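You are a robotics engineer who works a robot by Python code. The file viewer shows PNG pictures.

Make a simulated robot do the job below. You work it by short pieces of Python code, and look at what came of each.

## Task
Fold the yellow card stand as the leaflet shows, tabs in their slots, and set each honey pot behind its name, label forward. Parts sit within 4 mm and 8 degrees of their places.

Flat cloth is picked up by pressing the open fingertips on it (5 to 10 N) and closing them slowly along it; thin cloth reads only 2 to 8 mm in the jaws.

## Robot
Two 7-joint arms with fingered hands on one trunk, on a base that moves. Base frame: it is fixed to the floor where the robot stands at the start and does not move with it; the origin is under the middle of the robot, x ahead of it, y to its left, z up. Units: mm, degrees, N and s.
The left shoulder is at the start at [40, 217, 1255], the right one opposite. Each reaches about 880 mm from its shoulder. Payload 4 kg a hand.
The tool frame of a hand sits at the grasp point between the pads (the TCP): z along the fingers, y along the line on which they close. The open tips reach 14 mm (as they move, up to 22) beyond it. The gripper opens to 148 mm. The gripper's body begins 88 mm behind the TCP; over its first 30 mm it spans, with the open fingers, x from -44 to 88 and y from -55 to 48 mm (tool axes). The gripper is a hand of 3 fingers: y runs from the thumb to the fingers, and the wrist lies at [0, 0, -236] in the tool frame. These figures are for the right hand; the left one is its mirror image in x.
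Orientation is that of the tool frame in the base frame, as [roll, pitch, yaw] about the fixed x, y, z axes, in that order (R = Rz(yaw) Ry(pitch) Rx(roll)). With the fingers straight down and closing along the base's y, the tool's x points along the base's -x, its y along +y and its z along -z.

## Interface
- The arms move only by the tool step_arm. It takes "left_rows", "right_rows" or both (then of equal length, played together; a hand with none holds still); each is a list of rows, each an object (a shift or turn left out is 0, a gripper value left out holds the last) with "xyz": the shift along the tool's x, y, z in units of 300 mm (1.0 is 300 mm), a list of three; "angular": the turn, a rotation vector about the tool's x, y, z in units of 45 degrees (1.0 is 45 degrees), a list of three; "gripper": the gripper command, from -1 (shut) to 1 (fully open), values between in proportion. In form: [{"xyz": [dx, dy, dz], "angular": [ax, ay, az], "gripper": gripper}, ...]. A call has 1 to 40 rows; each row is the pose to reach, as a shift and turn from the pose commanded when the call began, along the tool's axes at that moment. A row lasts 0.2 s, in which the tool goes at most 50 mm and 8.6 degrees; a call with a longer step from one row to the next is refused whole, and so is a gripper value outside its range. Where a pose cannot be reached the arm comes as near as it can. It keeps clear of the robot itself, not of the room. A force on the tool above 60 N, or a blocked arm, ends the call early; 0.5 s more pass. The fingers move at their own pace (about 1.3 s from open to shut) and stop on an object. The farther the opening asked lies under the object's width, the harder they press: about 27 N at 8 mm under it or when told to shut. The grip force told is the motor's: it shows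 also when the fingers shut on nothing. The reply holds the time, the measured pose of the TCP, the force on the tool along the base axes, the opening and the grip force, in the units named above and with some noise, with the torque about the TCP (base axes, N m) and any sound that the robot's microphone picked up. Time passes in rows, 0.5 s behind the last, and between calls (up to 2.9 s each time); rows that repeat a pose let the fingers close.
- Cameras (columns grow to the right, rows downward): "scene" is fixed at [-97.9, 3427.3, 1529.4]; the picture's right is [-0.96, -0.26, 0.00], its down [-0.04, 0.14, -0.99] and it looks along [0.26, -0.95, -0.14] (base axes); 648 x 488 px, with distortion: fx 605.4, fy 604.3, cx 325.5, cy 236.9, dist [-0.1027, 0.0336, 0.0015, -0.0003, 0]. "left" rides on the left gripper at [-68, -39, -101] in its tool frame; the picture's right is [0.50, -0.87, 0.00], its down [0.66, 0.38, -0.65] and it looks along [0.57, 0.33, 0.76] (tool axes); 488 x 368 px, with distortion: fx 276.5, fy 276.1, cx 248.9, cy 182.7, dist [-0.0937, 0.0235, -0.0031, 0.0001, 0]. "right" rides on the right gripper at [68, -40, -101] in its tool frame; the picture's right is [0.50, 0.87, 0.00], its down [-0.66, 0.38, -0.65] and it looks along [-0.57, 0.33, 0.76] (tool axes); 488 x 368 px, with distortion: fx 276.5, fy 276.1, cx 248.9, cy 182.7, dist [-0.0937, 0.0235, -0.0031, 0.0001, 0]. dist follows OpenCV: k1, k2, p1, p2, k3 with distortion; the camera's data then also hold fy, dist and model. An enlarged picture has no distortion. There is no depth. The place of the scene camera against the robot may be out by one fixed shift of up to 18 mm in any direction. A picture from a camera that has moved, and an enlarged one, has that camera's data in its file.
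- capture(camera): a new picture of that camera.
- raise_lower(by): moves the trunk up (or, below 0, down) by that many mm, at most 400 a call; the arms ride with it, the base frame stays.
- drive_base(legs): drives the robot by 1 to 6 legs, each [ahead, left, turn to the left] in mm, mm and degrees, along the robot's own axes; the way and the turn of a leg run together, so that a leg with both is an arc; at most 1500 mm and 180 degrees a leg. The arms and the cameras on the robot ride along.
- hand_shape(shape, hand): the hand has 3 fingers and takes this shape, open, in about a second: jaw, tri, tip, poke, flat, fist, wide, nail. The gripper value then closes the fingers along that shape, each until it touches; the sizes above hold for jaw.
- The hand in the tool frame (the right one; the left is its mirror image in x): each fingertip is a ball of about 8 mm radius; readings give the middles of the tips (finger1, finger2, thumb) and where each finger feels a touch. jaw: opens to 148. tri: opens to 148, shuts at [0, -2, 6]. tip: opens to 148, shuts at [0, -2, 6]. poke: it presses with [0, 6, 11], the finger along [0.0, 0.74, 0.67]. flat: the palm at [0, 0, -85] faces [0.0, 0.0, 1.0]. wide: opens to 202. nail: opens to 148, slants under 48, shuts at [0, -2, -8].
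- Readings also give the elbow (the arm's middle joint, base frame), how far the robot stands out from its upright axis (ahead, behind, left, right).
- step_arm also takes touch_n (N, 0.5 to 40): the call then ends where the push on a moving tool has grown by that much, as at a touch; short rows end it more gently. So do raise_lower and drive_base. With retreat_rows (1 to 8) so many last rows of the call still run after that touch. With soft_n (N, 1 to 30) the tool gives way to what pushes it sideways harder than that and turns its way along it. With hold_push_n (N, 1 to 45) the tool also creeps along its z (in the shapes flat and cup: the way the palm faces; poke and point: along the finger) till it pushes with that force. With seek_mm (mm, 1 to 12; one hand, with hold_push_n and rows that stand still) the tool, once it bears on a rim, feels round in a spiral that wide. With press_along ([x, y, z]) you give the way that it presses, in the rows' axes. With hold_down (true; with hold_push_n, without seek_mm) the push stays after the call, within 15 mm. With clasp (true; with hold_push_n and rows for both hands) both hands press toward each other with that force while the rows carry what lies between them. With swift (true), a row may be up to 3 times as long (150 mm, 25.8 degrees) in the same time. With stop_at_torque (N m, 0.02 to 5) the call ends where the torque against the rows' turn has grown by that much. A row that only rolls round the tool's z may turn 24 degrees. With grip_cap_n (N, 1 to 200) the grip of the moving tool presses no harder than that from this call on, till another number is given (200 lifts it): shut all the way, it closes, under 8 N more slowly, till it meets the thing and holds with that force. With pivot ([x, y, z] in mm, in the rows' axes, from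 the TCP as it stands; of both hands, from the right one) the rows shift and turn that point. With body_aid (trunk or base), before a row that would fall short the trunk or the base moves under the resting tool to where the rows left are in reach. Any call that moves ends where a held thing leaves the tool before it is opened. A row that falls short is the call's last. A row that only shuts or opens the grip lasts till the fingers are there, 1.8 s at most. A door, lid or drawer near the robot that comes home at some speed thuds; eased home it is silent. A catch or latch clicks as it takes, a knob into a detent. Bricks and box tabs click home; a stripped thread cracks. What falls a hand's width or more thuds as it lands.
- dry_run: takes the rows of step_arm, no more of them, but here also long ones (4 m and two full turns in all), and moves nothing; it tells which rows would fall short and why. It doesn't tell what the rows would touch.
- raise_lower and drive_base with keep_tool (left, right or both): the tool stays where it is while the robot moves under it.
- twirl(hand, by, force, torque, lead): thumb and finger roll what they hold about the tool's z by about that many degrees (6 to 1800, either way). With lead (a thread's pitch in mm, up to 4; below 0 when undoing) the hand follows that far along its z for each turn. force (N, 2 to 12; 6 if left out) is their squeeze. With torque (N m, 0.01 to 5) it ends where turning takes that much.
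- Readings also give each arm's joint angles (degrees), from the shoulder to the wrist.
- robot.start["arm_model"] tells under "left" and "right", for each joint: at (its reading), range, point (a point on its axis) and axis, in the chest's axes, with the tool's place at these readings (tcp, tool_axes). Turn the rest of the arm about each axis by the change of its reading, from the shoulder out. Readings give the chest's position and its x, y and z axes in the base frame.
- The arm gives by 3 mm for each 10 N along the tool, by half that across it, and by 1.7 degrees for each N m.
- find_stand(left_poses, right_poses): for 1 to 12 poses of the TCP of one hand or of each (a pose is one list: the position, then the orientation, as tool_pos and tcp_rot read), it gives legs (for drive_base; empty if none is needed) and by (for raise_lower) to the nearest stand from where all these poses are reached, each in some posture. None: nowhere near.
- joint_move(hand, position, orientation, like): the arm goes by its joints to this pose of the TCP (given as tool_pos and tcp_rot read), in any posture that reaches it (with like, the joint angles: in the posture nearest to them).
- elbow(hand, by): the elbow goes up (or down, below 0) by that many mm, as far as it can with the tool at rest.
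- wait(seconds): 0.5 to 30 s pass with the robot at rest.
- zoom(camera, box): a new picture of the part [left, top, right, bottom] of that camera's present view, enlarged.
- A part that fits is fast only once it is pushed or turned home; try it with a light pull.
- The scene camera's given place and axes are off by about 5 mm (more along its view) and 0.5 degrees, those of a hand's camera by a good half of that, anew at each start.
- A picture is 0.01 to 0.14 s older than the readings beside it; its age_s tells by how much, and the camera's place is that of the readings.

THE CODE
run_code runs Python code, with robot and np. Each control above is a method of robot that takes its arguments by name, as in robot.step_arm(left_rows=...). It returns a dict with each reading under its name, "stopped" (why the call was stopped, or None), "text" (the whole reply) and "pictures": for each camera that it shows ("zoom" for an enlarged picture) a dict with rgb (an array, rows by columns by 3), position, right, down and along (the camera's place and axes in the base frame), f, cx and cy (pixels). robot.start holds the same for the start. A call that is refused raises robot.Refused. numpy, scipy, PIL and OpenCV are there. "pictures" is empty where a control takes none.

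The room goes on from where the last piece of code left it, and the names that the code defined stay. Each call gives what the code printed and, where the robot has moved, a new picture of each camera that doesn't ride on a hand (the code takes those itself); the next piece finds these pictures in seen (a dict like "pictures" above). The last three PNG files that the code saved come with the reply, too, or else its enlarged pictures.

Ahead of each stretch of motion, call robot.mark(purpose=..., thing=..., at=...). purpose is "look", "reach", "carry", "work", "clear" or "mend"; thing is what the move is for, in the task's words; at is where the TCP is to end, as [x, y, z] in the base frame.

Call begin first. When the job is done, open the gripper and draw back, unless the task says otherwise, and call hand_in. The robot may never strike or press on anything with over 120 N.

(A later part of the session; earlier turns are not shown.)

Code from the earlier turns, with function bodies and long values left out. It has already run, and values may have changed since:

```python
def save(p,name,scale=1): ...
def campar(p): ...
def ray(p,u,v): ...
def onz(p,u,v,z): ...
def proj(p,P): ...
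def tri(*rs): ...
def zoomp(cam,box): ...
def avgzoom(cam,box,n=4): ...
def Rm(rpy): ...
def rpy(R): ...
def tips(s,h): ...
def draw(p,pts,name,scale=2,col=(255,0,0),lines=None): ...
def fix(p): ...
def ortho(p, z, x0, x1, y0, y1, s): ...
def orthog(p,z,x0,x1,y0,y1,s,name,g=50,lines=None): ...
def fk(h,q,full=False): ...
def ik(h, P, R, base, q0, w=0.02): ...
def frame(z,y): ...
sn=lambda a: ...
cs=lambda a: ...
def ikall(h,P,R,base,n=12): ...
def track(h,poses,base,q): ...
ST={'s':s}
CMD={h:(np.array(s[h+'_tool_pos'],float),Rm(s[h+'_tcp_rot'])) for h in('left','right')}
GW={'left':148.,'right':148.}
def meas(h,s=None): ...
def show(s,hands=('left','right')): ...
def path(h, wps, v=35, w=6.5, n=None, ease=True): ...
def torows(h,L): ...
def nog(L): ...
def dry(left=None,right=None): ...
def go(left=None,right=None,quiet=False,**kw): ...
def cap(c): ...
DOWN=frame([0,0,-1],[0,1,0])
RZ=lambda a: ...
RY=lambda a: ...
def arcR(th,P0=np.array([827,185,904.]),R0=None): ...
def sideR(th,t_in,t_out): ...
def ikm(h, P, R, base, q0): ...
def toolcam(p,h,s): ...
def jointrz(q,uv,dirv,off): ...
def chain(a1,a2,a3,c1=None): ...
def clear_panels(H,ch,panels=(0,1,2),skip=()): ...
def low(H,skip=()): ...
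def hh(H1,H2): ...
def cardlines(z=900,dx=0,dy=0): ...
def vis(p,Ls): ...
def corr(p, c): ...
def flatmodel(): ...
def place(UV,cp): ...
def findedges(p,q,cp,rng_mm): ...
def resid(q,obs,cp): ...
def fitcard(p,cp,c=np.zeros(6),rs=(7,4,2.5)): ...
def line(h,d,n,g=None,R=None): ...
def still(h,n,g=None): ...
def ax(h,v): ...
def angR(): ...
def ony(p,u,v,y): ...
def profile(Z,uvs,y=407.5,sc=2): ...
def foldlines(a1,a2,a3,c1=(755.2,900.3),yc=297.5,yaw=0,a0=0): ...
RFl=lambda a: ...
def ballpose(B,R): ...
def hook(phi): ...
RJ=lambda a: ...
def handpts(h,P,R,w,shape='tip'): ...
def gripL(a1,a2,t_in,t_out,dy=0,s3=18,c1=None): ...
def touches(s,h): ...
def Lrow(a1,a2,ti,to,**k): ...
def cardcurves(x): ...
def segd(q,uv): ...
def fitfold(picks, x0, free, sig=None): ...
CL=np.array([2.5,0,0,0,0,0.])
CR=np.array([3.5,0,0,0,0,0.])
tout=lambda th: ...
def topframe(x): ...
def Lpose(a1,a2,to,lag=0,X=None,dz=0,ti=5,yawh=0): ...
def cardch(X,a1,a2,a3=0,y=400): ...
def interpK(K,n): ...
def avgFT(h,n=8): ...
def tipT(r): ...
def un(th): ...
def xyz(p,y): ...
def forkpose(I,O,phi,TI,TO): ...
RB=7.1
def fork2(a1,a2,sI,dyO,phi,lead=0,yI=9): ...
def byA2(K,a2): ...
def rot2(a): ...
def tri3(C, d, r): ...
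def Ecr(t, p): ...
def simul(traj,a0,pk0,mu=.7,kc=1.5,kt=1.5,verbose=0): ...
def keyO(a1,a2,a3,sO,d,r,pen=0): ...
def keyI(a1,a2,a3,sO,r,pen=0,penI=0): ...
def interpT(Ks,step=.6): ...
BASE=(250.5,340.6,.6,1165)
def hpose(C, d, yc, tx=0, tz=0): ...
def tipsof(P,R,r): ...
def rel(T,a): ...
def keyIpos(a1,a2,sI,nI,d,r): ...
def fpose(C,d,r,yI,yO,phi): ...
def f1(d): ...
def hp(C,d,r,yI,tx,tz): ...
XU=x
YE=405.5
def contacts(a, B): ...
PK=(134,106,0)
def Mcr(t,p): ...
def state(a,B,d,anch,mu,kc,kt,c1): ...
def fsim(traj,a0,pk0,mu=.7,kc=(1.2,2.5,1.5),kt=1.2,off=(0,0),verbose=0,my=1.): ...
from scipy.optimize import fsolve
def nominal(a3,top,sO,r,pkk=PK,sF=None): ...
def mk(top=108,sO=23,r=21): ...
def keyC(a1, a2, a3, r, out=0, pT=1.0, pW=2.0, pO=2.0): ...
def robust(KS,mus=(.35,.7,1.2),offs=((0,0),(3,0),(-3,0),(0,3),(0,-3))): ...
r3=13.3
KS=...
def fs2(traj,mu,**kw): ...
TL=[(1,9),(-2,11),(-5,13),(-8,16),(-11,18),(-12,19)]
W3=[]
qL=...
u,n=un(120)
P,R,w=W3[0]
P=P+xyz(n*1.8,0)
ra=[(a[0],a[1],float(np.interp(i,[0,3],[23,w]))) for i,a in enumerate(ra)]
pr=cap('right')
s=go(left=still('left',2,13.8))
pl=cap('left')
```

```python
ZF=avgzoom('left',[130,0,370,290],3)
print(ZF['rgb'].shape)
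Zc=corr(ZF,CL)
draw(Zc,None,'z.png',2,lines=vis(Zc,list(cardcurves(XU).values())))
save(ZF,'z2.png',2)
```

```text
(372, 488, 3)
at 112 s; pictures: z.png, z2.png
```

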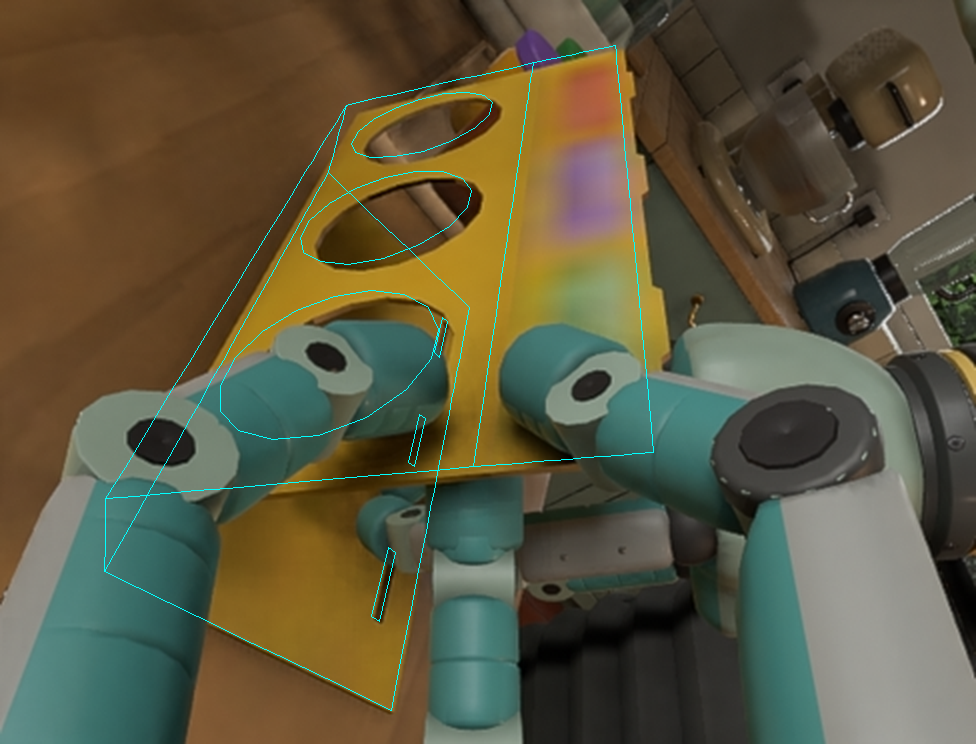

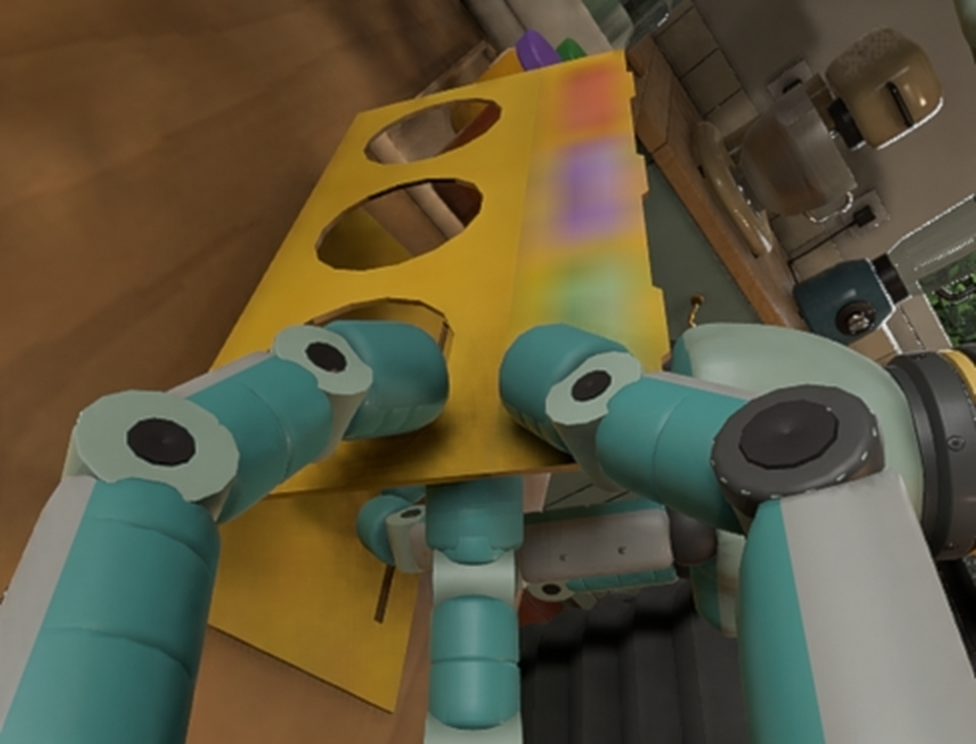

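```python
pk=[('bL',212,626),('bL+c0',392,712),('c0',410,610),('tL',275,493),('tL',480,474),('fL',572,464),('c2',213,365),('c2+tR',357,114),('tR',420,96),('fR+c4',624,50),('c3',518,270),('c3',534,110),('c4',652,280),('c4',636,135),
    ('hL',390,298),('hL',450,325),('hL',310,322),('hM',440,178),('hM',482,200),('hM',345,270),('hM',316,252),('hR',480,98),('hR',385,165),('hR',364,153),('hR',501,112),('sL',380,621)]
x,res=fitfold([(Zc,2,pk)],XU,[0,1,3,6,7,8])
print(x.round(1),res.round(1))
x,res=fitfold([(Zc,2,pk)],XU,[0,1,2,3,4,5,6,7,8],sig=[3,3,1,2,1,1,30,30,30])
print(x.round(1),res.round(1))
draw(Zc,None,'z.png',2,lines=vis(Zc,list(cardcurves(x).values())))
print(cardcurves(x)['c3'][-1],cardcurves(XU)['c3'][-1])
```

```text
[772.3 296.4 901.5   0.2   0.    0.   74.7  43.9   1.9] [-0.1  0.3 -0.   0.8 -0.3  0.3 -0.9 -0.9 -0.2  0.6 -0.4  0.3  0.8 -0.1
  1.6  0.5 -0.1  0.3 -0.2  0.9  0.3  0.5 -0.1 -0.   0.3 -0.5 -0.3  0.4
  0.3]
[772.5 296.2 900.9   0.4   0.2   0.1  75.5  42.8   2.4] [-0.2  0.1 -0.3  0.4 -0.5  0.7 -0.4 -0.1 -0.2  0.2 -0.6  0.2  0.  -0.2
  1.1  0.3 -0.6  0.1  0.   0.4  0.1  0.3  0.2 -0.   0.  -0.1  0.1 -0.
 -0.  -0.1  0.1 -0.6 -0.   0.2  0.1  0.3 -0.3  0.1]
[ 741.24  405.71 1004.18] [ 744.35  405.69 1001.87]
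at 112 s; pictures: z.png
```

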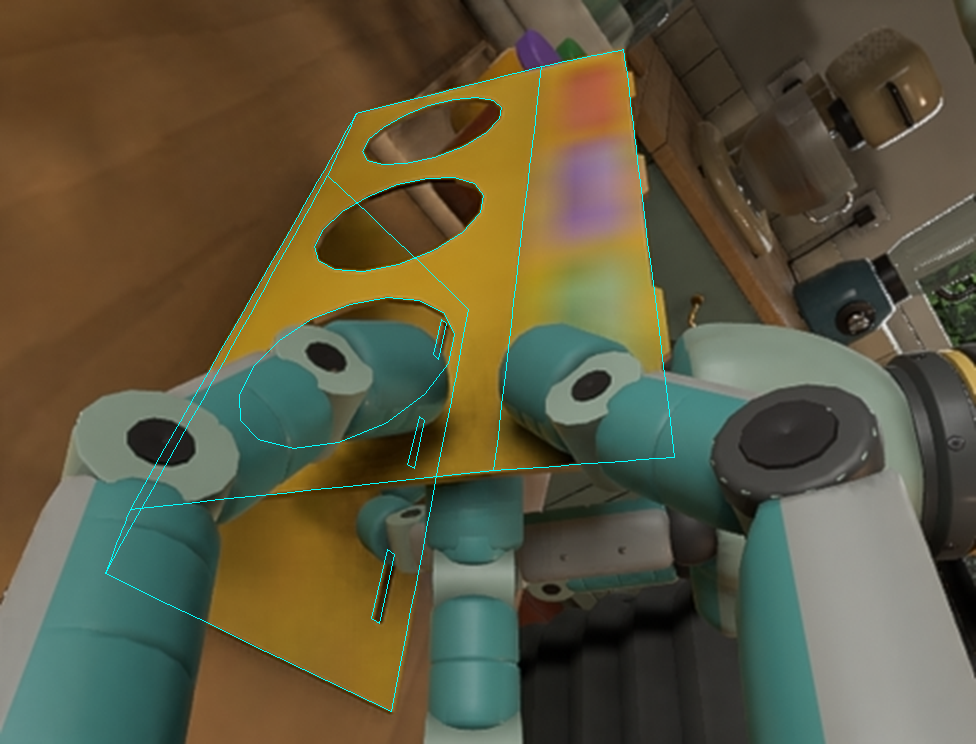

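```python
r3=14.3;C1F=(771.7,901.3)
P,R=meas('left');T=tips(ST['s'],'left')[:,[0,2]];v=T[2]-T[1]
k0=np.r_[T.mean(0),np.degrees(np.arctan2(v[1],v[0])),r3];print(k0, CMD['left'][0],P)
KS=np.array([k0,keyC(60,45,13,r3,2,2,0,1.5),keyC(51,44,45,r3,1,2,1,1.5),keyC(42,44,75,r3,.5,1,2,1.5),keyC(32,46,100,r3,2,1,2,1.5),keyC(21,53,120,r3,5,1,2,1.5)])
print(KS.round(1))
def fs2(traj,mu,**kw):
    lg,pk=fsim(traj,(75,43,0),PK,mu,**kw)
    return pk[2],pk[1],min(v[0][0] for v in lg),max(v[1][1,2][2] for v in lg),max(max(q[0] for q in v[1].values()) for v in lg)
PK=(144,96,0)
def robust(KS,mus=(.35,.7,1.2),offs=((0,0),(3,0),(-3,0),(0,3),(0,-3))):
    for kc in((.9,2.,1.5),(3,5,3)):
      for mu in mus:
        print(kc[0],mu,['%3.0f/%3.0f/%2.0f/s%2.0f/N%2.0f'%fs2(interpT(KS,.8),mu,off=of,kc=kc) for of in offs])
robust(KS,offs=((0,0),(3,0),(0,3),(0,-3)))
lg_,pk_=fsim(interpT(KS,.7),(75,43,0),PK,.8,kc=(1.2,3,2),verbose=9)
```

```text
[ 747.25 1003.96   74.16   14.3 ] [ 748.64  401.85 1003.54] [ 747.4  400.7 1004.4]
[[ 747.2 1004.    74.2   14.3]
 [ 770.1 1015.4   90.5   14.3]
 [ 783.  1016.7  109.9   14.3]
 [ 791.7 1014.3  134.2   14.3]
 [ 802.  1003.9  147.2   14.3]
 [ 806.1  990.3  156.6   14.3]]
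0.9 0.35 ['108/ 96/10/s30/N 8', '108/ 96/11/s30/N 7', '115/ 96/10/s32/N 9', '106/ 96/14/s29/N 7']
0.9 0.7 ['112/ 96/14/s29/N 8', '112/ 96/15/s29/N 7', '116/ 96/12/s30/N 9', '109/ 96/16/s28/N 7']
0.9 1.2 ['123/ 96/24/s29/N 8', '119/ 96/21/s28/N 7', '126/ 96/22/s31/N 9', '114/ 96/21/s26/N 7']
3 0.35 ['113/ 96/13/s31/N 9', '112/ 96/12/s31/N 8', '118/ 96/11/s32/N10', '112/ 96/17/s31/N 7']
3 0.7 ['115/ 96/15/s31/N 9', '113/ 96/14/s31/N 9', '116/ 96/11/s31/N11', '115/ 96/19/s31/N 8']
3 1.2 ['123/ 96/23/s32/N11', '121/ 96/22/s32/N10', '126/ 96/21/s34/N12', '120/ 96/25/s31/N12']
  0 a  73  47   0 top 120 | I N0.0 T+0.0 s -6 n 8 | O N0.0 T+0.0 s12 | F N0.0 T+0.0 s-12 n-16 | d  74 r 14.3
  9 a  70  47   0 top 117 | I N0.0 T+0.0 s -5 n 7 | O N0.0 T+0.0 s14 | F N0.0 T+0.0 s -9 n-17 | d  76 r 14.3
 18 a  68  45   0 top 113 | I N0.2 T+0.1 s -4 n 7 | O N0.1 T+0.0 s16 | F N0.0 T+0.0 s -6 n-18 | d  79 r 14.3
 27 a  68  42   2 top 110 | I N1.8 T+0.6 s -5 n 6 | O N1.3 T+0.4 s17 | F N0.0 T+0.0 s -4 n-19 | d  82 r 14.3
 36 a  67  41   5 top 107 | I N3.5 T+1.2 s -5 n 4 | O N2.5 T+0.5 s17 | F N0.0 T+0.0 s -1 n-20 | d  86 r 14.3
 45 a  64  41   8 top 105 | I N5.1 T+1.8 s -5 n 3 | O N3.7 T+0.5 s18 | F N0.0 T+0.0 s  1 n-21 | d  91 r 14.3
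 54 a  61  42  11 top 103 | I N6.8 T+2.5 s -6 n 1 | O N5.1 T+0.2 s18 | F N0.0 T+0.0 s  4 n-22 | d  96 r 14.3
 63 a  58  43  18 top 101 | I N8.0 T+3.6 s -6 n 0 | O N6.1 T+0.1 s18 | F N0.0 T+0.0 s  7 n-21 | d 102 r 14.3
 72 a  56  41  33 top  97 | I N7.7 T+4.8 s -6 n 1 | O N6.1 T+0.7 s18 | F N0.0 T+0.0 s 10 n-18 | d 109 r 14.3
 81 a  55  39  50 top  94 | I N7.6 T+5.9 s -7 n 1 | O N6.1 T+1.8 s19 | F N0.0 T+0.0 s 13 n-14 | d 117 r 14.3
 90 a  52  39  65 top  90 | I N7.7 T+6.2 s -7 n 1 | O N5.8 T+3.3 s19 | F N0.0 T+0.0 s 16 n -9 | d 127 r 14.3
 99 a  49  39  76 top  88 | I N7.9 T+6.3 s -7 n 1 | O N5.5 T+4.4 s21 | F N0.0 T+0.0 s 17 n -5 | d 135 r 14.3
108 a  44  41  84 top  85 | I N6.9 T+5.5 s -7 n 1 | O N5.1 T+4.1 s22 | F N0.0 T+0.0 s 18 n -1 | d 140 r 14.3
117 a  37  45  91 top  83 | I N5.7 T+4.6 s -7 n 2 | O N4.7 T+3.8 s24 | F N0.0 T+0.0 s 18 n  3 | d 144 r 14.3
126 a  31  49  98 top  80 | I N4.7 T+3.8 s -8 n 3 | O N4.4 T+3.6 s25 | F N0.0 T+0.0 s 17 n  6 | d 147 r 14.3
135 a  26  52 105 top  79 | I N3.8 T+3.0 s -9 n 4 | O N4.2 T+3.4 s27 | F N0.0 T+0.0 s 15 n  9 | d 151 r 14.3
144 a  20  57 111 top  77 | I N3.1 T+2.1 s-10 n 5 | O N4.0 T+3.2 s29 | F N0.0 T+0.0 s 13 n 12 | d 154 r 14.3
151 a  15  61 115 top  76 | I N2.5 T+1.3 s-12 n 5 | O N3.8 T+3.0 s30 | F N0.0 T+0.0 s 12 n 14 | d 157 r 14.3
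at 112 s; pictures: none, as the robot has not moved
```

```python
W3=[]
for k,(tx,tz) in zip(KS,TL):
    P,R=hp(k[:2],k[2],k[3],8,tx,tz);W3.append((P,R,None))
rows=nog(path('left',W3[1:4],n=15))
robot.mark(purpose='work',thing='card stand: fold the front wall',at=[float(a) for a in W3[5][0]])
s=go(left=rows)
print(tips(s,'left').round(1),touches(s,'left'));print(s['right_tool_pos'],s['right_wrist_force'])
pl=cap('left');pr=cap('right')
XP=np.array([772.4,296.3,901.3,.3,0,0,46,42,76.])
draw(corr(pl,CL),None,'l.png',2,lines=vis(pl,list(cardcurves(XP).values())));save(pr,'r.png',2)
```

```text
t 116.0 stopped: None
  left pos [789.3, 398.5, 1014.8] rot [-137.2, 68.3, 142.5] F [-2.2, -1.2, -1.8] M [-0.06, 0.19, -0.01] w 12.8 gf 0.2
    tips [[-12.4, 6.1, 6.2], [13.3, 5.4, 4.8], [0.1, -14.8, 6.1]] q [49.5, 36.4, -39.1, 95.8, -88.6, 68.9, -143.0]
  > left_touch: [-, [13.8, 10.1, 4.8], [5.5, -16.3, 12.7]]
  > right_still pressing with: 12
  > right_touch: [[10.9, 7.5, 13.4], -, -]
  > left joints allow a turn about the tool's z of: [20.0, -320.0]
[[ 799.5  391.  1023.1]
 [ 791.1  398.   999.8]
 [ 776.   389.8 1016.8]] [None, array([795.4, 399. , 998.1]), array([ 773.9,  384.4, 1010.3])]
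[696.1, 345.2, 919.5] [0.4, 0.8, 10.1]
at 116 s; pictures: scene, l.png, r.png
```

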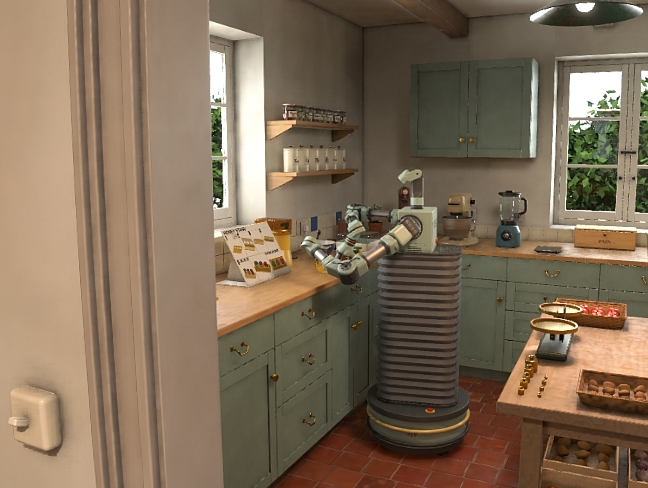

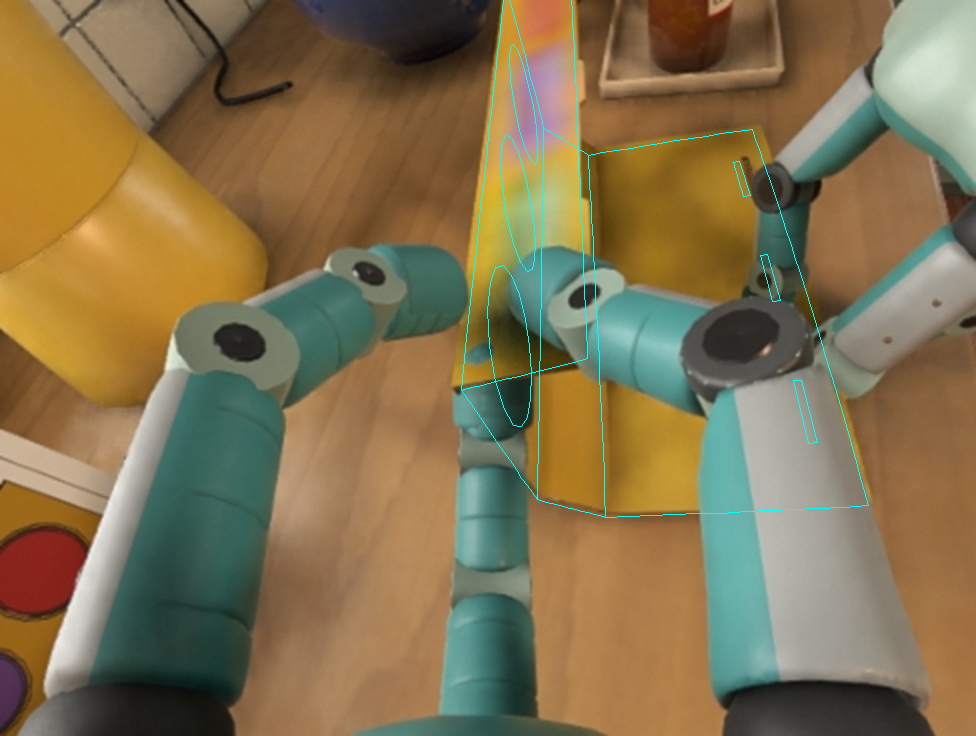

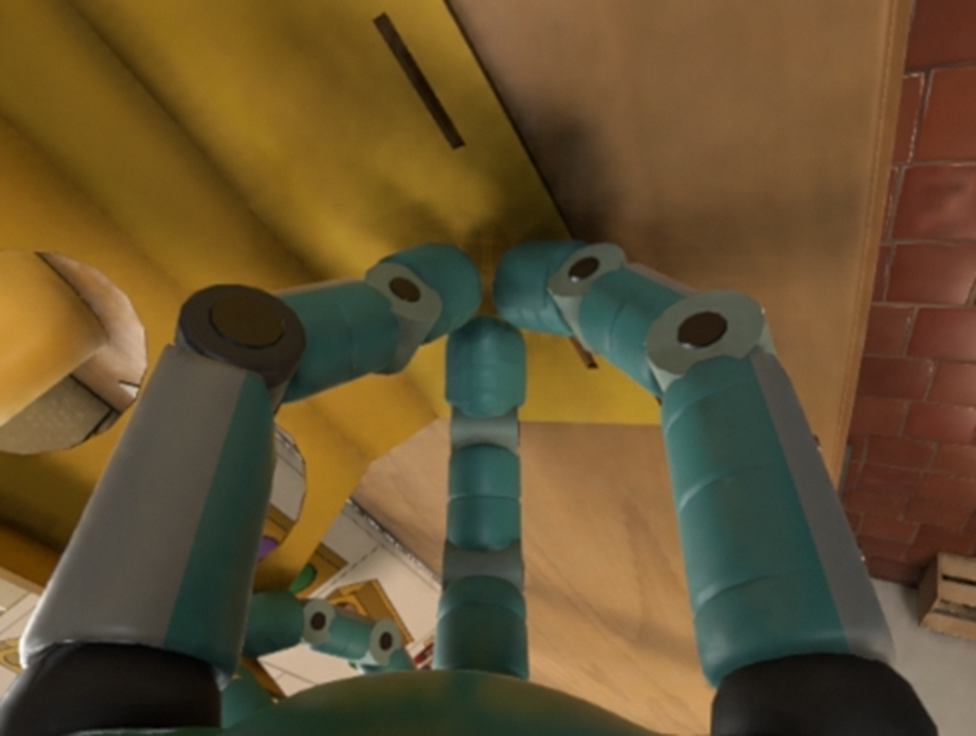

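```python
LF75=pl
pk=[('c3+fL',454,386),('c3',470,280),('c3',500,30),('c4',581,130),('c4',572,20),('fL',560,368),('c2+wL',538,496),('c1+bL',607,515),('bL',700,510),('c1+bR',592,152),('c0+bR',763,126),('c0',868,500),('sR',744,158)]
x,res=fitfold([(corr(pl,CL),2,pk)],XP,[0,1,3,6,7,8]);print(x.round(1),res.round(1))
rows=nog(path('left',W3[4:6],n=9))
s=go(left=rows)
print(tips(s,'left').round(1),touches(s,'left'));print(s['right_tool_pos'],s['right_wrist_force'])
pl=cap('left');pr=cap('right')
XP=x.copy();XP[6:]=20,54,118
draw(corr(pl,CL),None,'l.png',2,lines=vis(pl,list(cardcurves(XP).values())));save(pr,'r.png',2)
```

```text
[770.8 294.7 901.3  -0.2   0.    0.   44.8  41.8  84.2] [ 0.7  0.1 -0.9  0.1 -1.3  1.6 -0.  -0.2 -0.3  0.1 -1.   0.3  0.2  0.4
 -3.4  0.5  0.4 -0.9]
t 119.4 stopped: None
  left pos [803.7, 397.7, 992.3] rot [155.4, 69.9, 75.7] F [0.1, -1.1, 1.9] M [0.0, -0.01, 0.04] w 14.1 gf 0.0
    tips [[-12.8, 8.2, 7.0], [9.0, 8.5, 5.6], [0.1, -14.8, 6.1]] q [48.9, 36.2, -41.0, 95.5, -92.6, 65.0, -162.8]
  > left_touch: [[-7.1, 4.7, 7.3], [19.1, 19.2, 3.1], -]
  > right_still pressing with: 12
  > right_touch: [[9.4, 6.4, 12.4], -, -]
  > left joints allow a turn about the tool's z of: [0.0, -340.0]
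[[ 812.   388.2 1003.3]
 [ 813.9  396.8  983.3]
 [ 790.4  389.8  988.2]] [array([809.1, 389.3, 997.4]), array([824.7, 404.1, 976.1]), None]
[694.1, 344.2, 917.7] [0.9, 0.9, 12.0]
at 119 s; pictures: scene, l.png, r.png
```

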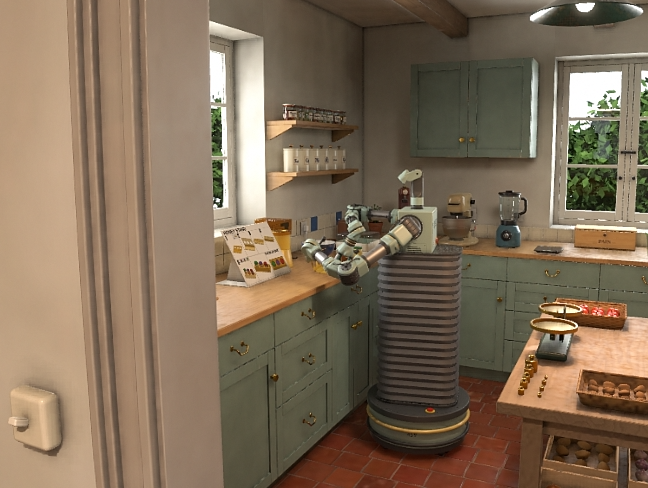

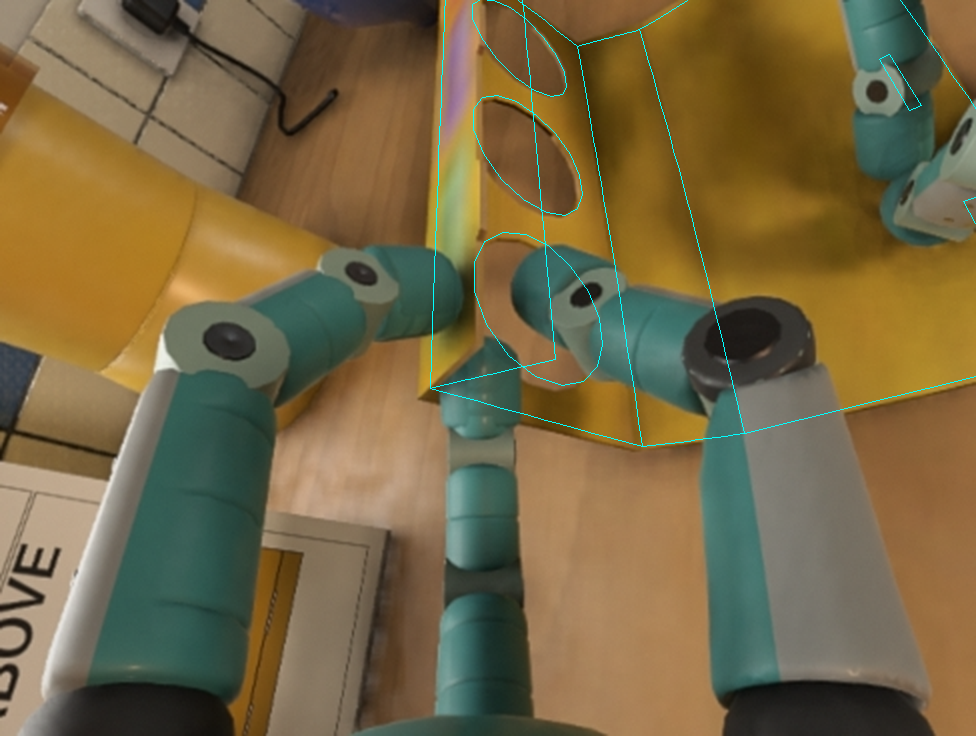

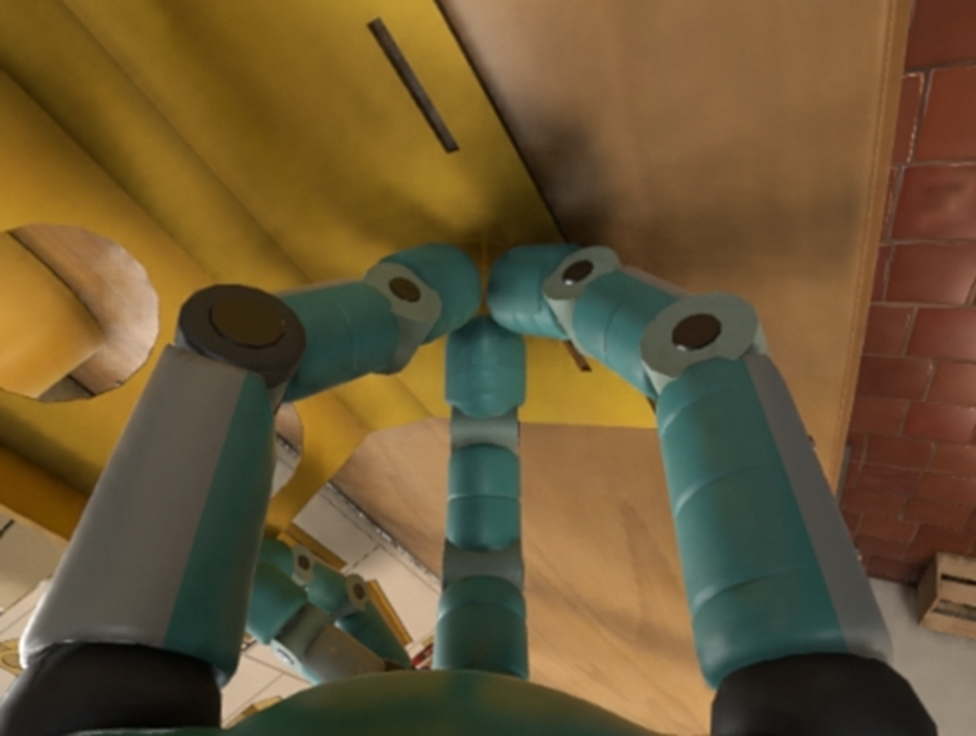

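```python
LF118=pl
pk=[('c3+fL',420,396),('c3',427,240),('c3',443,10),('c4',478,300),('c4',478,200),('c4',478,60),('fL+c4',478,343),('c2+wL',641,450),('bL',850,411),('bL',970,384),('c2+wR',577,47),('c1+bR',640,30),('c1',708,298),('tL',530,426),
 ('hM',500,97),('hM',580,195),('hM',563,216),('hR',557,96),('hR',566,80),('hL',510,238),('hL',560,386)]
x,res=fitfold([(corr(pl,CL),2,pk)],[771,295,901.3,0,0,0,20,54,85],[0,1,3,6,7,8]);print(x.round(1),res.round(1))
XF3=x
draw(corr(pl,CL),None,'l.png',2,lines=vis(pl,list(cardcurves(x).values())))
```

```text
[771.4 295.8 901.3  -0.7   0.    0.   21.2  50.9  83.1] [-0.   0.4  0.4 -1.1  0.3  0.1 -0.1  2.3  0.4 -1.2 -0.2  0.9 -0.1  0.6
 -0.4  0.3  0.5  0.6 -1.7  2.1  0.  -0.5 -0.4  0.6  0.  -1.6]
at 119 s; pictures: l.png
```

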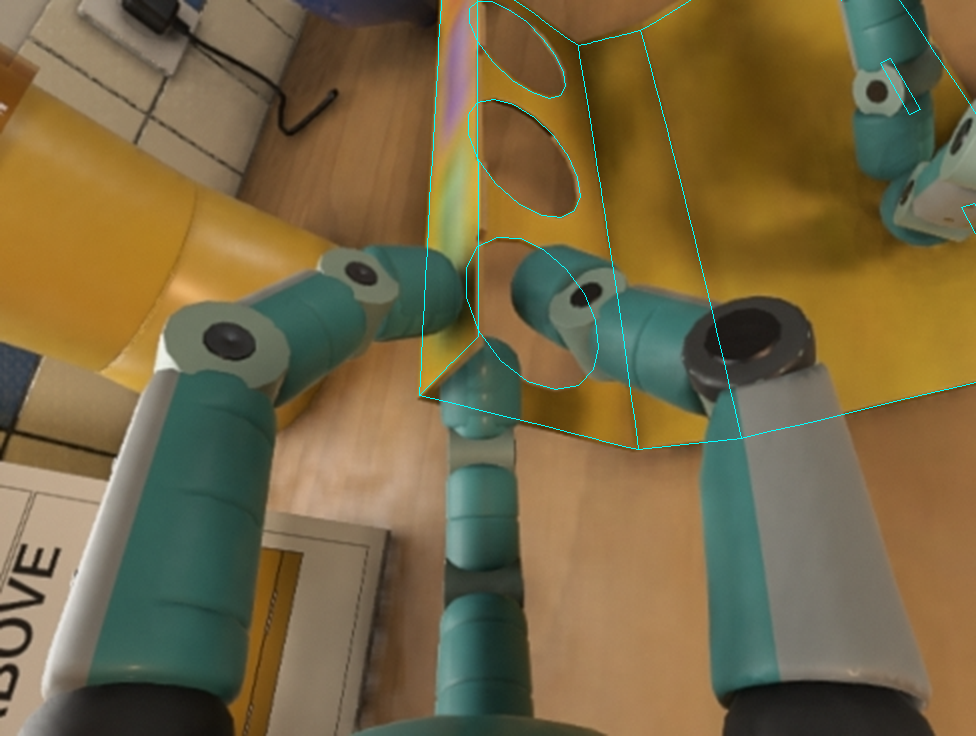

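```python
HRn=handpts('right',*meas('right'),4)
YL,YR=405.5,185.5
for a in((67,50,58),(62,46,58),(58,45,58),(55,45,60)): print(a,clear_panels(HRn,chain(*a,C1F),panels=(1,2)))
q0=np.array(ST['s']['left_joint angles'])
for tx,tz,d in((0,22,160),(-8,22,160),(-12,22,165),(-12,25,170),(-16,22,170),(-12,18,160)):
    P,R=hpose((713,934.5),d,397,tx,tz);qL,e,el=ikm('left',P,R,BASE,q0);H=handpts('left',P,R,0)
    print(tx,tz,d,P.round(0),qL.round(0),round(e,1),el.round(0),low(H)[:3])
qR=np.array(ST['s']['right_joint angles'])
for y in(260,280,296):
  for yaw in(30,-30,-90):
    P=np.array([747,y,924.]);R=RZ(yaw)@DOWN;q,e,el=ikm('right',P,R,BASE,qR)
    print(y,yaw,q.round(0),round(e,1),el.round(0),hh(handpts('right',P,R,135),H),(P+np.array([[71,41,6],[-71,41,6],[0,-82,6]])@R.T).round(0).tolist())
```

```text
(67, 50, 58) (28.0, 'palm', 2)
(62, 46, 58) (43.1, 'palm', 2)
(58, 45, 58) (52.9, 'palm', 2)
(55, 45, 60) (58.7, 'palm', 2)
0 22 160 [713. 403. 937.] [  43.   43.  -46.  107.  -90.   67. -169.] 13.6 [494. 791. 974.] [('fA0', 11.9), ('fA1', 11.9), ('fA2', 16.6)]
-8 22 160 [712. 403. 937.] [  38.   44.  -42.  110.  -94.   61. -164.] 0.0 [475. 796. 960.] [('fA0', 12.5), ('fA1', 12.5), ('fA2', 16.9)]
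-12 22 165 [712. 402. 937.] [  36.   44.  -41.  114.  -98.   57. -162.] 0.0 [466. 800. 957.] [('fA0', 15.0), ('fA1', 15.0), ('fA2', 18.2)]
-12 25 170 [712. 402. 937.] [  38.   45.  -43.  115. -101.   58. -164.] 0.0 [474. 802. 966.] [('fA1', 19.8), ('fA0', 20.7), ('fA2', 20.7)]
-16 22 170 [711. 402. 937.] [  33.   45.  -40.  117. -104.   53. -160.] 0.0 [457. 802. 952.] [('fA0', 17.8), ('fA1', 17.8), ('fA2', 19.7)]
-12 18 160 [712. 403. 936.] [  32.   43.  -39.  113.  -94.   55. -162.] 0.0 [455. 796. 944.] [('fA0', 8.5), ('fA1', 8.5), ('fA2', 15.3)]
260 30 [  91.   25.  -94.   98. -122.  105.  100.] 0.0 [ 639.    3. 1174.] (80.1, 'fB1', 'fB2') [[665.0, 260.0, 918.0], [788.0, 331.0, 918.0], [788.0, 189.0, 918.0]]
260 -30 [  86.   24.  -85.   98. -131.  115.  155.] 0.0 [ 639.    3. 1143.] (53.4, 'fA2', 'th2') [[706.0, 331.0, 918.0], [829.0, 260.0, 918.0], [706.0, 189.0, 918.0]]
260 -90 [  75.   18.  -63.   79. -161.  149.  169.] 75.6 [ 642.   37. 1091.] (76.2, 'cam', 'fB1') [[788.0, 331.0, 918.0], [788.0, 189.0, 918.0], [665.0, 260.0, 918.0]]
280 30 [  91.   22.  -93.   96. -122.  106.  101.] 0.0 [ 645.   20. 1172.] (66.6, 'fB1', 'fB2') [[665.0, 280.0, 918.0], [788.0, 351.0, 918.0], [788.0, 209.0, 918.0]]
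280 -30 [  85.   22.  -85.   96. -132.  115.  156.] 0.0 [ 645.   21. 1142.] (33.8, 'fA2', 'th2') [[706.0, 351.0, 918.0], [829.0, 280.0, 918.0], [706.0, 209.0, 918.0]]
280 -90 [  76.   15.  -64.   75. -161.  149.  169.] 80.0 [ 647.   59. 1095.] (60.9, 'cam', 'fB1') [[788.0, 351.0, 918.0], [788.0, 209.0, 918.0], [665.0, 280.0, 918.0]]
296 30 [  91.   19.  -93.   94. -123.  106.  102.] 0.0 [ 649.   35. 1171.] (57.6, 'fB1', 'fB2') [[665.0, 296.0, 918.0], [788.0, 367.0, 918.0], [788.0, 225.0, 918.0]]
296 -30 [  85.   19.  -85.   94. -133.  116.  157.] 0.0 [ 648.   35. 1141.] (18.3, 'fA2', 'th2') [[706.0, 367.0, 918.0], [829.0, 296.0, 918.0], [706.0, 225.0, 918.0]]
296 -90 [  77.   12.  -65.   72. -161.  149.  169.] 83.0 [ 651.   78. 1099.] (48.9, 'cam', 'fB1') [[788.0, 367.0, 918.0], [788.0, 225.0, 918.0], [665.0, 296.0, 918.0]]
at 119 s; pictures: none, as the robot has not moved
```

```python
def keyT(a1,a2,sI,nI,drel,r):
    d=a1+a2+drel;return np.r_[keyIpos(a1,a2,81.2+sI,nI,d,r),d,r]
KU=np.array([keyT(43,50,-10,7.5,56,18),keyT(58,49,-25,7.5,27,21),keyT(69,49,-42,12.4,-2,19)])
TU=[(-8,15),(-3,10),(1,6)]
WU=[];qL=np.array(ST['s']['left_joint angles'])
for k,(tx,tz),a in zip(KU,TU,((43,50,58),(58,49,58),(69,49,58))):
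    P,R=hp(k[:2],k[2],k[3],8,tx,tz);qL,e,el=ikm('left',P,R,BASE,qL);H=handpts('left',P,R,2*k[3]-16);WU.append((P,R,2*k[3]-16))
    print(P.round(0),f1(rel(tipsof(P,R,k[3]),a[:2]+(0,))),qL.round(0),round(e,1),low(H)[:1],hh(H,HRn))
GW['left']=14.
WU[2]=(WU[2][0],WU[2][1],26.)
rows=path('left',WU,n=20)
def segdist(p,a,b):
    d=b-a;t=np.clip((p-a)@d/(d@d),0,1);q=p-a-t*d;return float(np.linalg.norm(q)*np.sign(d[0]*q[1]-d[1]*q[0]))
for a in rows[::2]:
    T=tipsof(a[0],a[1],a[2]/2+8);I=T[1,[0,2]]
    # the top rests on the inner finger
    f=lambda top:(I-chain(top-50,50,0,C1F)[1])@un(top)[1]-RB
    top=min(fsolve(f,100)[0],119);ch=chain(top-50,50,58,C1F)
    print(round(top),[[round(segdist(T[j,[0,2]],ch[i],ch[i+1])) for i in(1,2)] for j in(0,1,2)],(YE-T[:,1]).round(0),round(a[2]))
```

```text
[ 775.  398. 1011.] {'I': (71.2, 7.5, 8.0), 'O': (87.6, 32.9, 15.7), 'F': (101.2, 4.8, 15.9)} [  47.   38.  -38.   99.  -88.   67. -157.] 0.0 [('fA0', 70.8)] (50.7, 'th1', 'fB0')
[ 760.  400. 1002.] {'I': (56.2, 7.5, 8.0), 'O': (88.1, 24.0, 13.8), 'F': (86.2, -12.3, 13.5)} [  43.   37.  -37.   96.  -81.   70. -153.] 0.0 [('fA0', 50.6)] (40.0, 'th1', 'fB0')
[755. 401. 980.] {'I': (39.2, 12.4, 8.0), 'O': (72.0, 11.3, 10.8), 'F': (54.5, -16.6, 11.2)} [  42.   35.  -38.   89.  -75.   75. -147.] 0.0 [('fA0', 25.4)] (33.2, 'th2', 'fB0')
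Traceback (most recent call last):
  File "code92", line 19, in <module>
    top=min(fsolve(f,100)[0],119);ch=chain(top-50,50,58,C1F)
            ~~~~~~^^^^^^^
  File "code92", line 18, in <lambda>
    f=lambda top:(I-chain(top-50,50,0,C1F)[1])@un(top)[1]-RB
                    ~~~~~^^^^^^^^^^^^^^^^^
  File "code18", line 22, in chain
    return np.array(pts)
           ~~~~~~~~^^^^^
ValueError: setting an array element with a sequence. The requested array has an inhomogeneous shape after 2 dimensions. The detected shape was (4, 2) + inhomogeneous part.
at 119 s; pictures: none, as the robot has not moved
```

```python
from scipy.optimize import brentq
for a in rows[1::2]:
    T=tipsof(a[0],a[1],a[2]/2+8);I=T[1,[0,2]]
    f=lambda top:(I-chain(top-50,50,0,C1F)[1])@un(top)[1]-RB
    top=min(brentq(f,55,150),119);ch=chain(top-50,50,58,C1F)
    print(round(top),[[round(segdist(T[j,[0,2]],ch[i],ch[i+1])) for i in(1,2)] for j in(0,1,2)],(YE-T[:,1]).round(0),round(a[2]))
```

```text
83 [[18, -5], [7, 15], [33, 22]] [16.  8. 16.] 16
91 [[20, -13], [7, 12], [33, 14]] [16.  8. 16.] 19
96 [[19, -15], [7, 14], [32, 10]] [16.  8. 16.] 21
101 [[-16, -15], [7, 17], [30, 8]] [15.  8. 15.] 23
105 [[-13, -13], [7, 22], [27, 7]] [14.  8. 14.] 25
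109 [[-15, -15], [7, 27], [22, 6]] [13.  8. 14.] 26
113 [[-19, -20], [7, 32], [17, 5]] [13.  8. 13.] 26
117 [[-22, 27], [7, 37], [11, 6]] [12.  8. 12.] 26
119 [[-22, 31], [9, 41], [9, 8]] [12.  8. 12.] 26
119 [[-19, 33], [13, 45], [11, 12]] [11.  8. 11.] 26
at 119 s; pictures: none, as the robot has not moved
```

```python
robot.mark(purpose='reach',thing='card stand: left edge of the top',at=[float(a) for a in WU[-1][0]])
s=go(left=rows)
print(tips(s,'left').round(1),touches(s,'left'));print(s['right_tool_pos'],s['right_wrist_force'])
pl=cap('left');pr=cap('right')
XP=np.array([771.7,296,901.3,0,0,0,69,49,58.])
draw(corr(pl,CL),None,'l.png',2,lines=vis(pl,list(cardcurves(XP).values())));save(pl,'l2.png',2);save(pr,'r.png',2)
```

```text
t 124.3 stopped: None
  left pos [754.9, 400.3, 980.1] rot [-100.3, 55.7, 170.1] F [-1.5, -1.1, 2.3] M [-0.04, -0.08, -0.04] w 23.6 gf 0.0
    tips [[-17.7, 9.8, 6.0], [18.2, 10.6, 6.9], [0.1, -19.8, 6.5]] q [41.5, 34.5, -36.9, 89.8, -76.1, 75.6, -146.8]
  > left_touch: [[-13.3, 14.3, 6.3], -, -]
  > right_still pressing with: 12
  > right_touch: [[11.1, 5.9, 12.4], -, -]
  > left joints allow a turn about the tool's z of: [20.0, -360.0]
[[772.7 393.  988.7]
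 [753.4 395.6 958.5]
 [738.2 393.1 990.3]] [array([774. , 393.3, 982.5]), None, None]
[696.6, 344.4, 919.2] [0.4, 0.6, 12.1]
at 124 s; pictures: scene, l.png, l2.png, r.png
```

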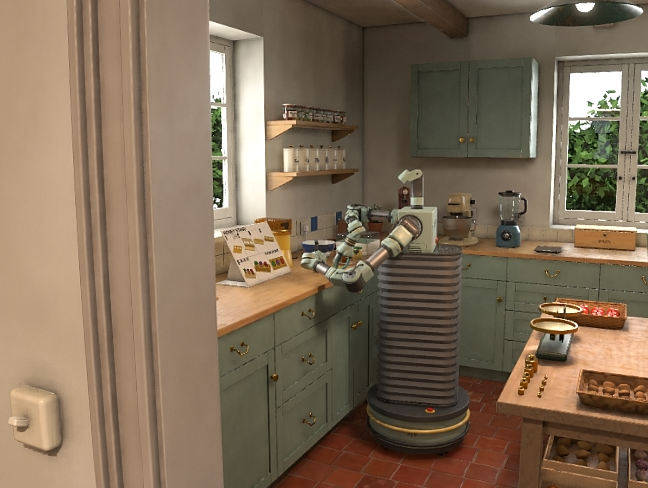

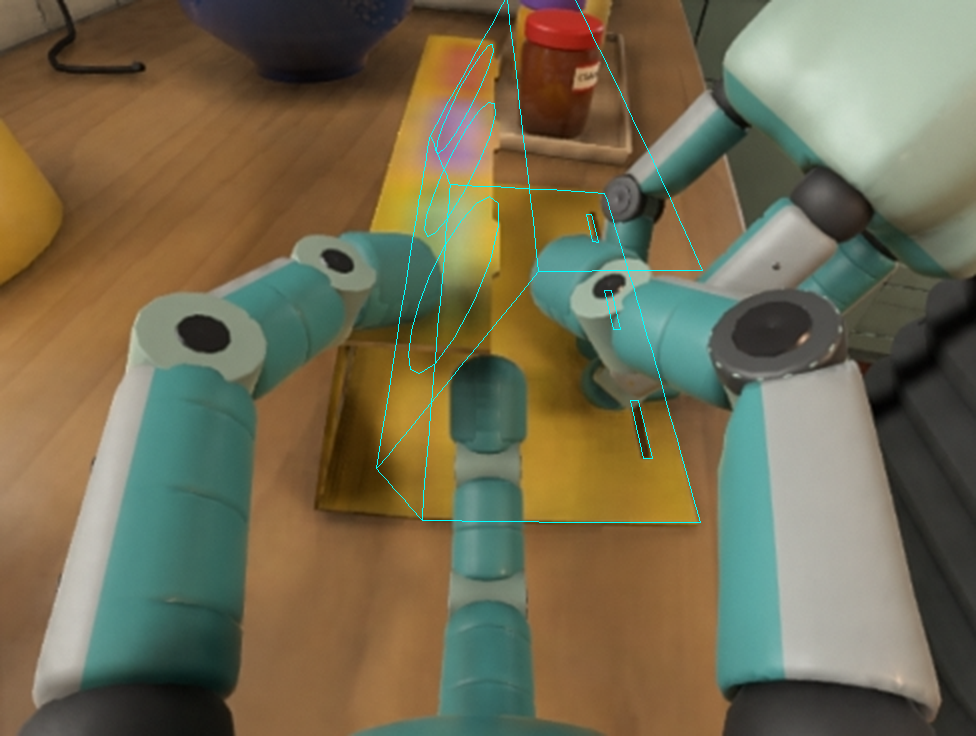

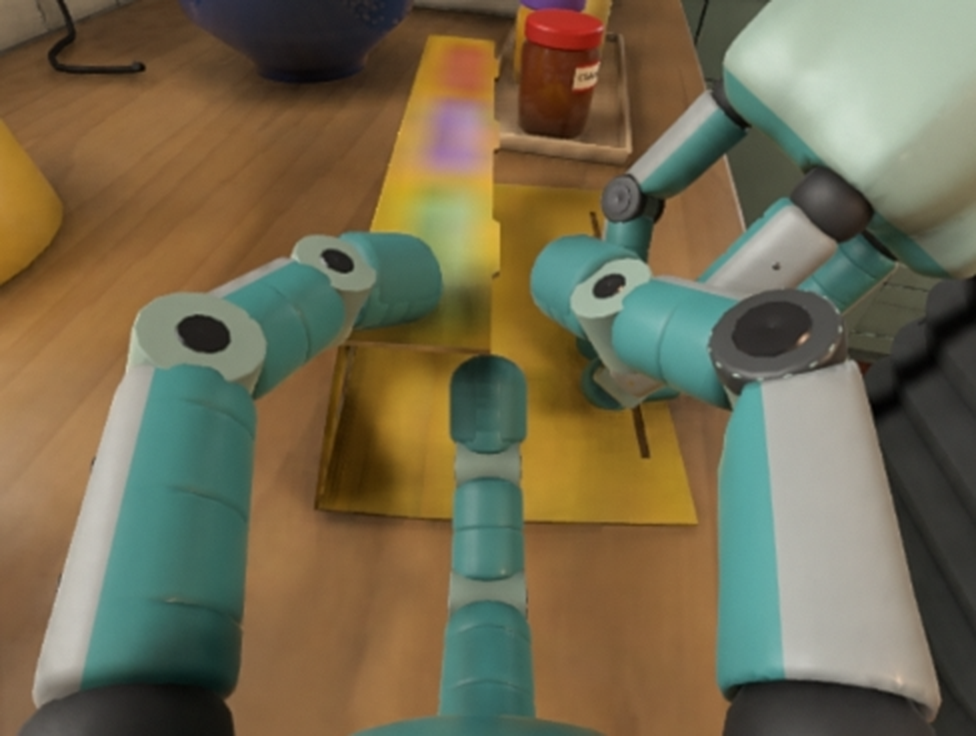

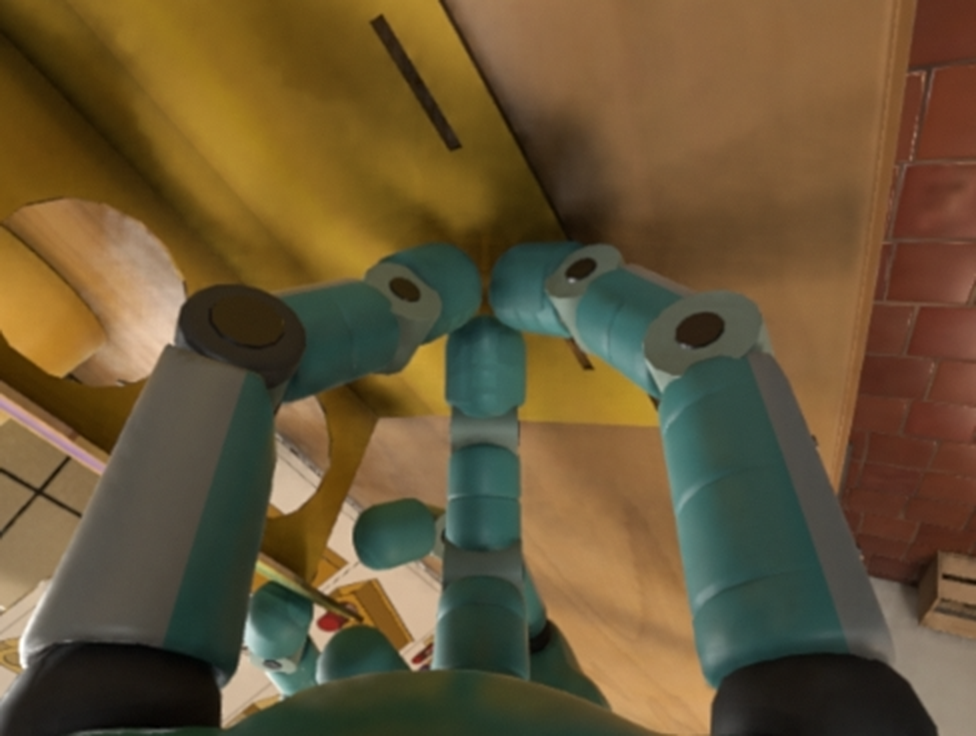

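```python
LG=pl;RG=pr
pk=[('c3+fL',338,344),('c3',375,220),('c3+fR',428,36),('fR+c4',494,41),('c4',493,180),('fL+c4',490,352),('c2+wL',316,510),('c0+bL',696,524),('bL',540,522),('bR',540,188),('sL',645,457),('sR',593,213)]
x,res=fitfold([(corr(pl,CL),2,pk)],[771,295,901.3,0,0,0,5,95,90],[0,1,3,6,7,8]);print(x.round(1),res.round(1))
XG=x
draw(corr(pl,CL),None,'l.png',2,lines=vis(pl,list(cardcurves(x).values())))
draw(corr(pr,CR),None,'r.png',2,lines=vis(pr,list(cardcurves(x).values())))
print(chain(*x[6:],C1F).round(1))
```

```text
[772.3 295.6 901.3  -0.7   0.    0.    5.3  99.   78.7] [ 1.3  3.2  0.   0.6 -0.6 -2.1 -0.7 -0.9  1.  -0.2 -0.2  0.3 -0.5  0.4
  0.3  0.9  1.3 -1.3]
[[771.7 901.3]
 [804.2 904.3]
 [784.1 983. ]
 [751.6 981.3]]
at 124 s; pictures: l.png, r.png
```

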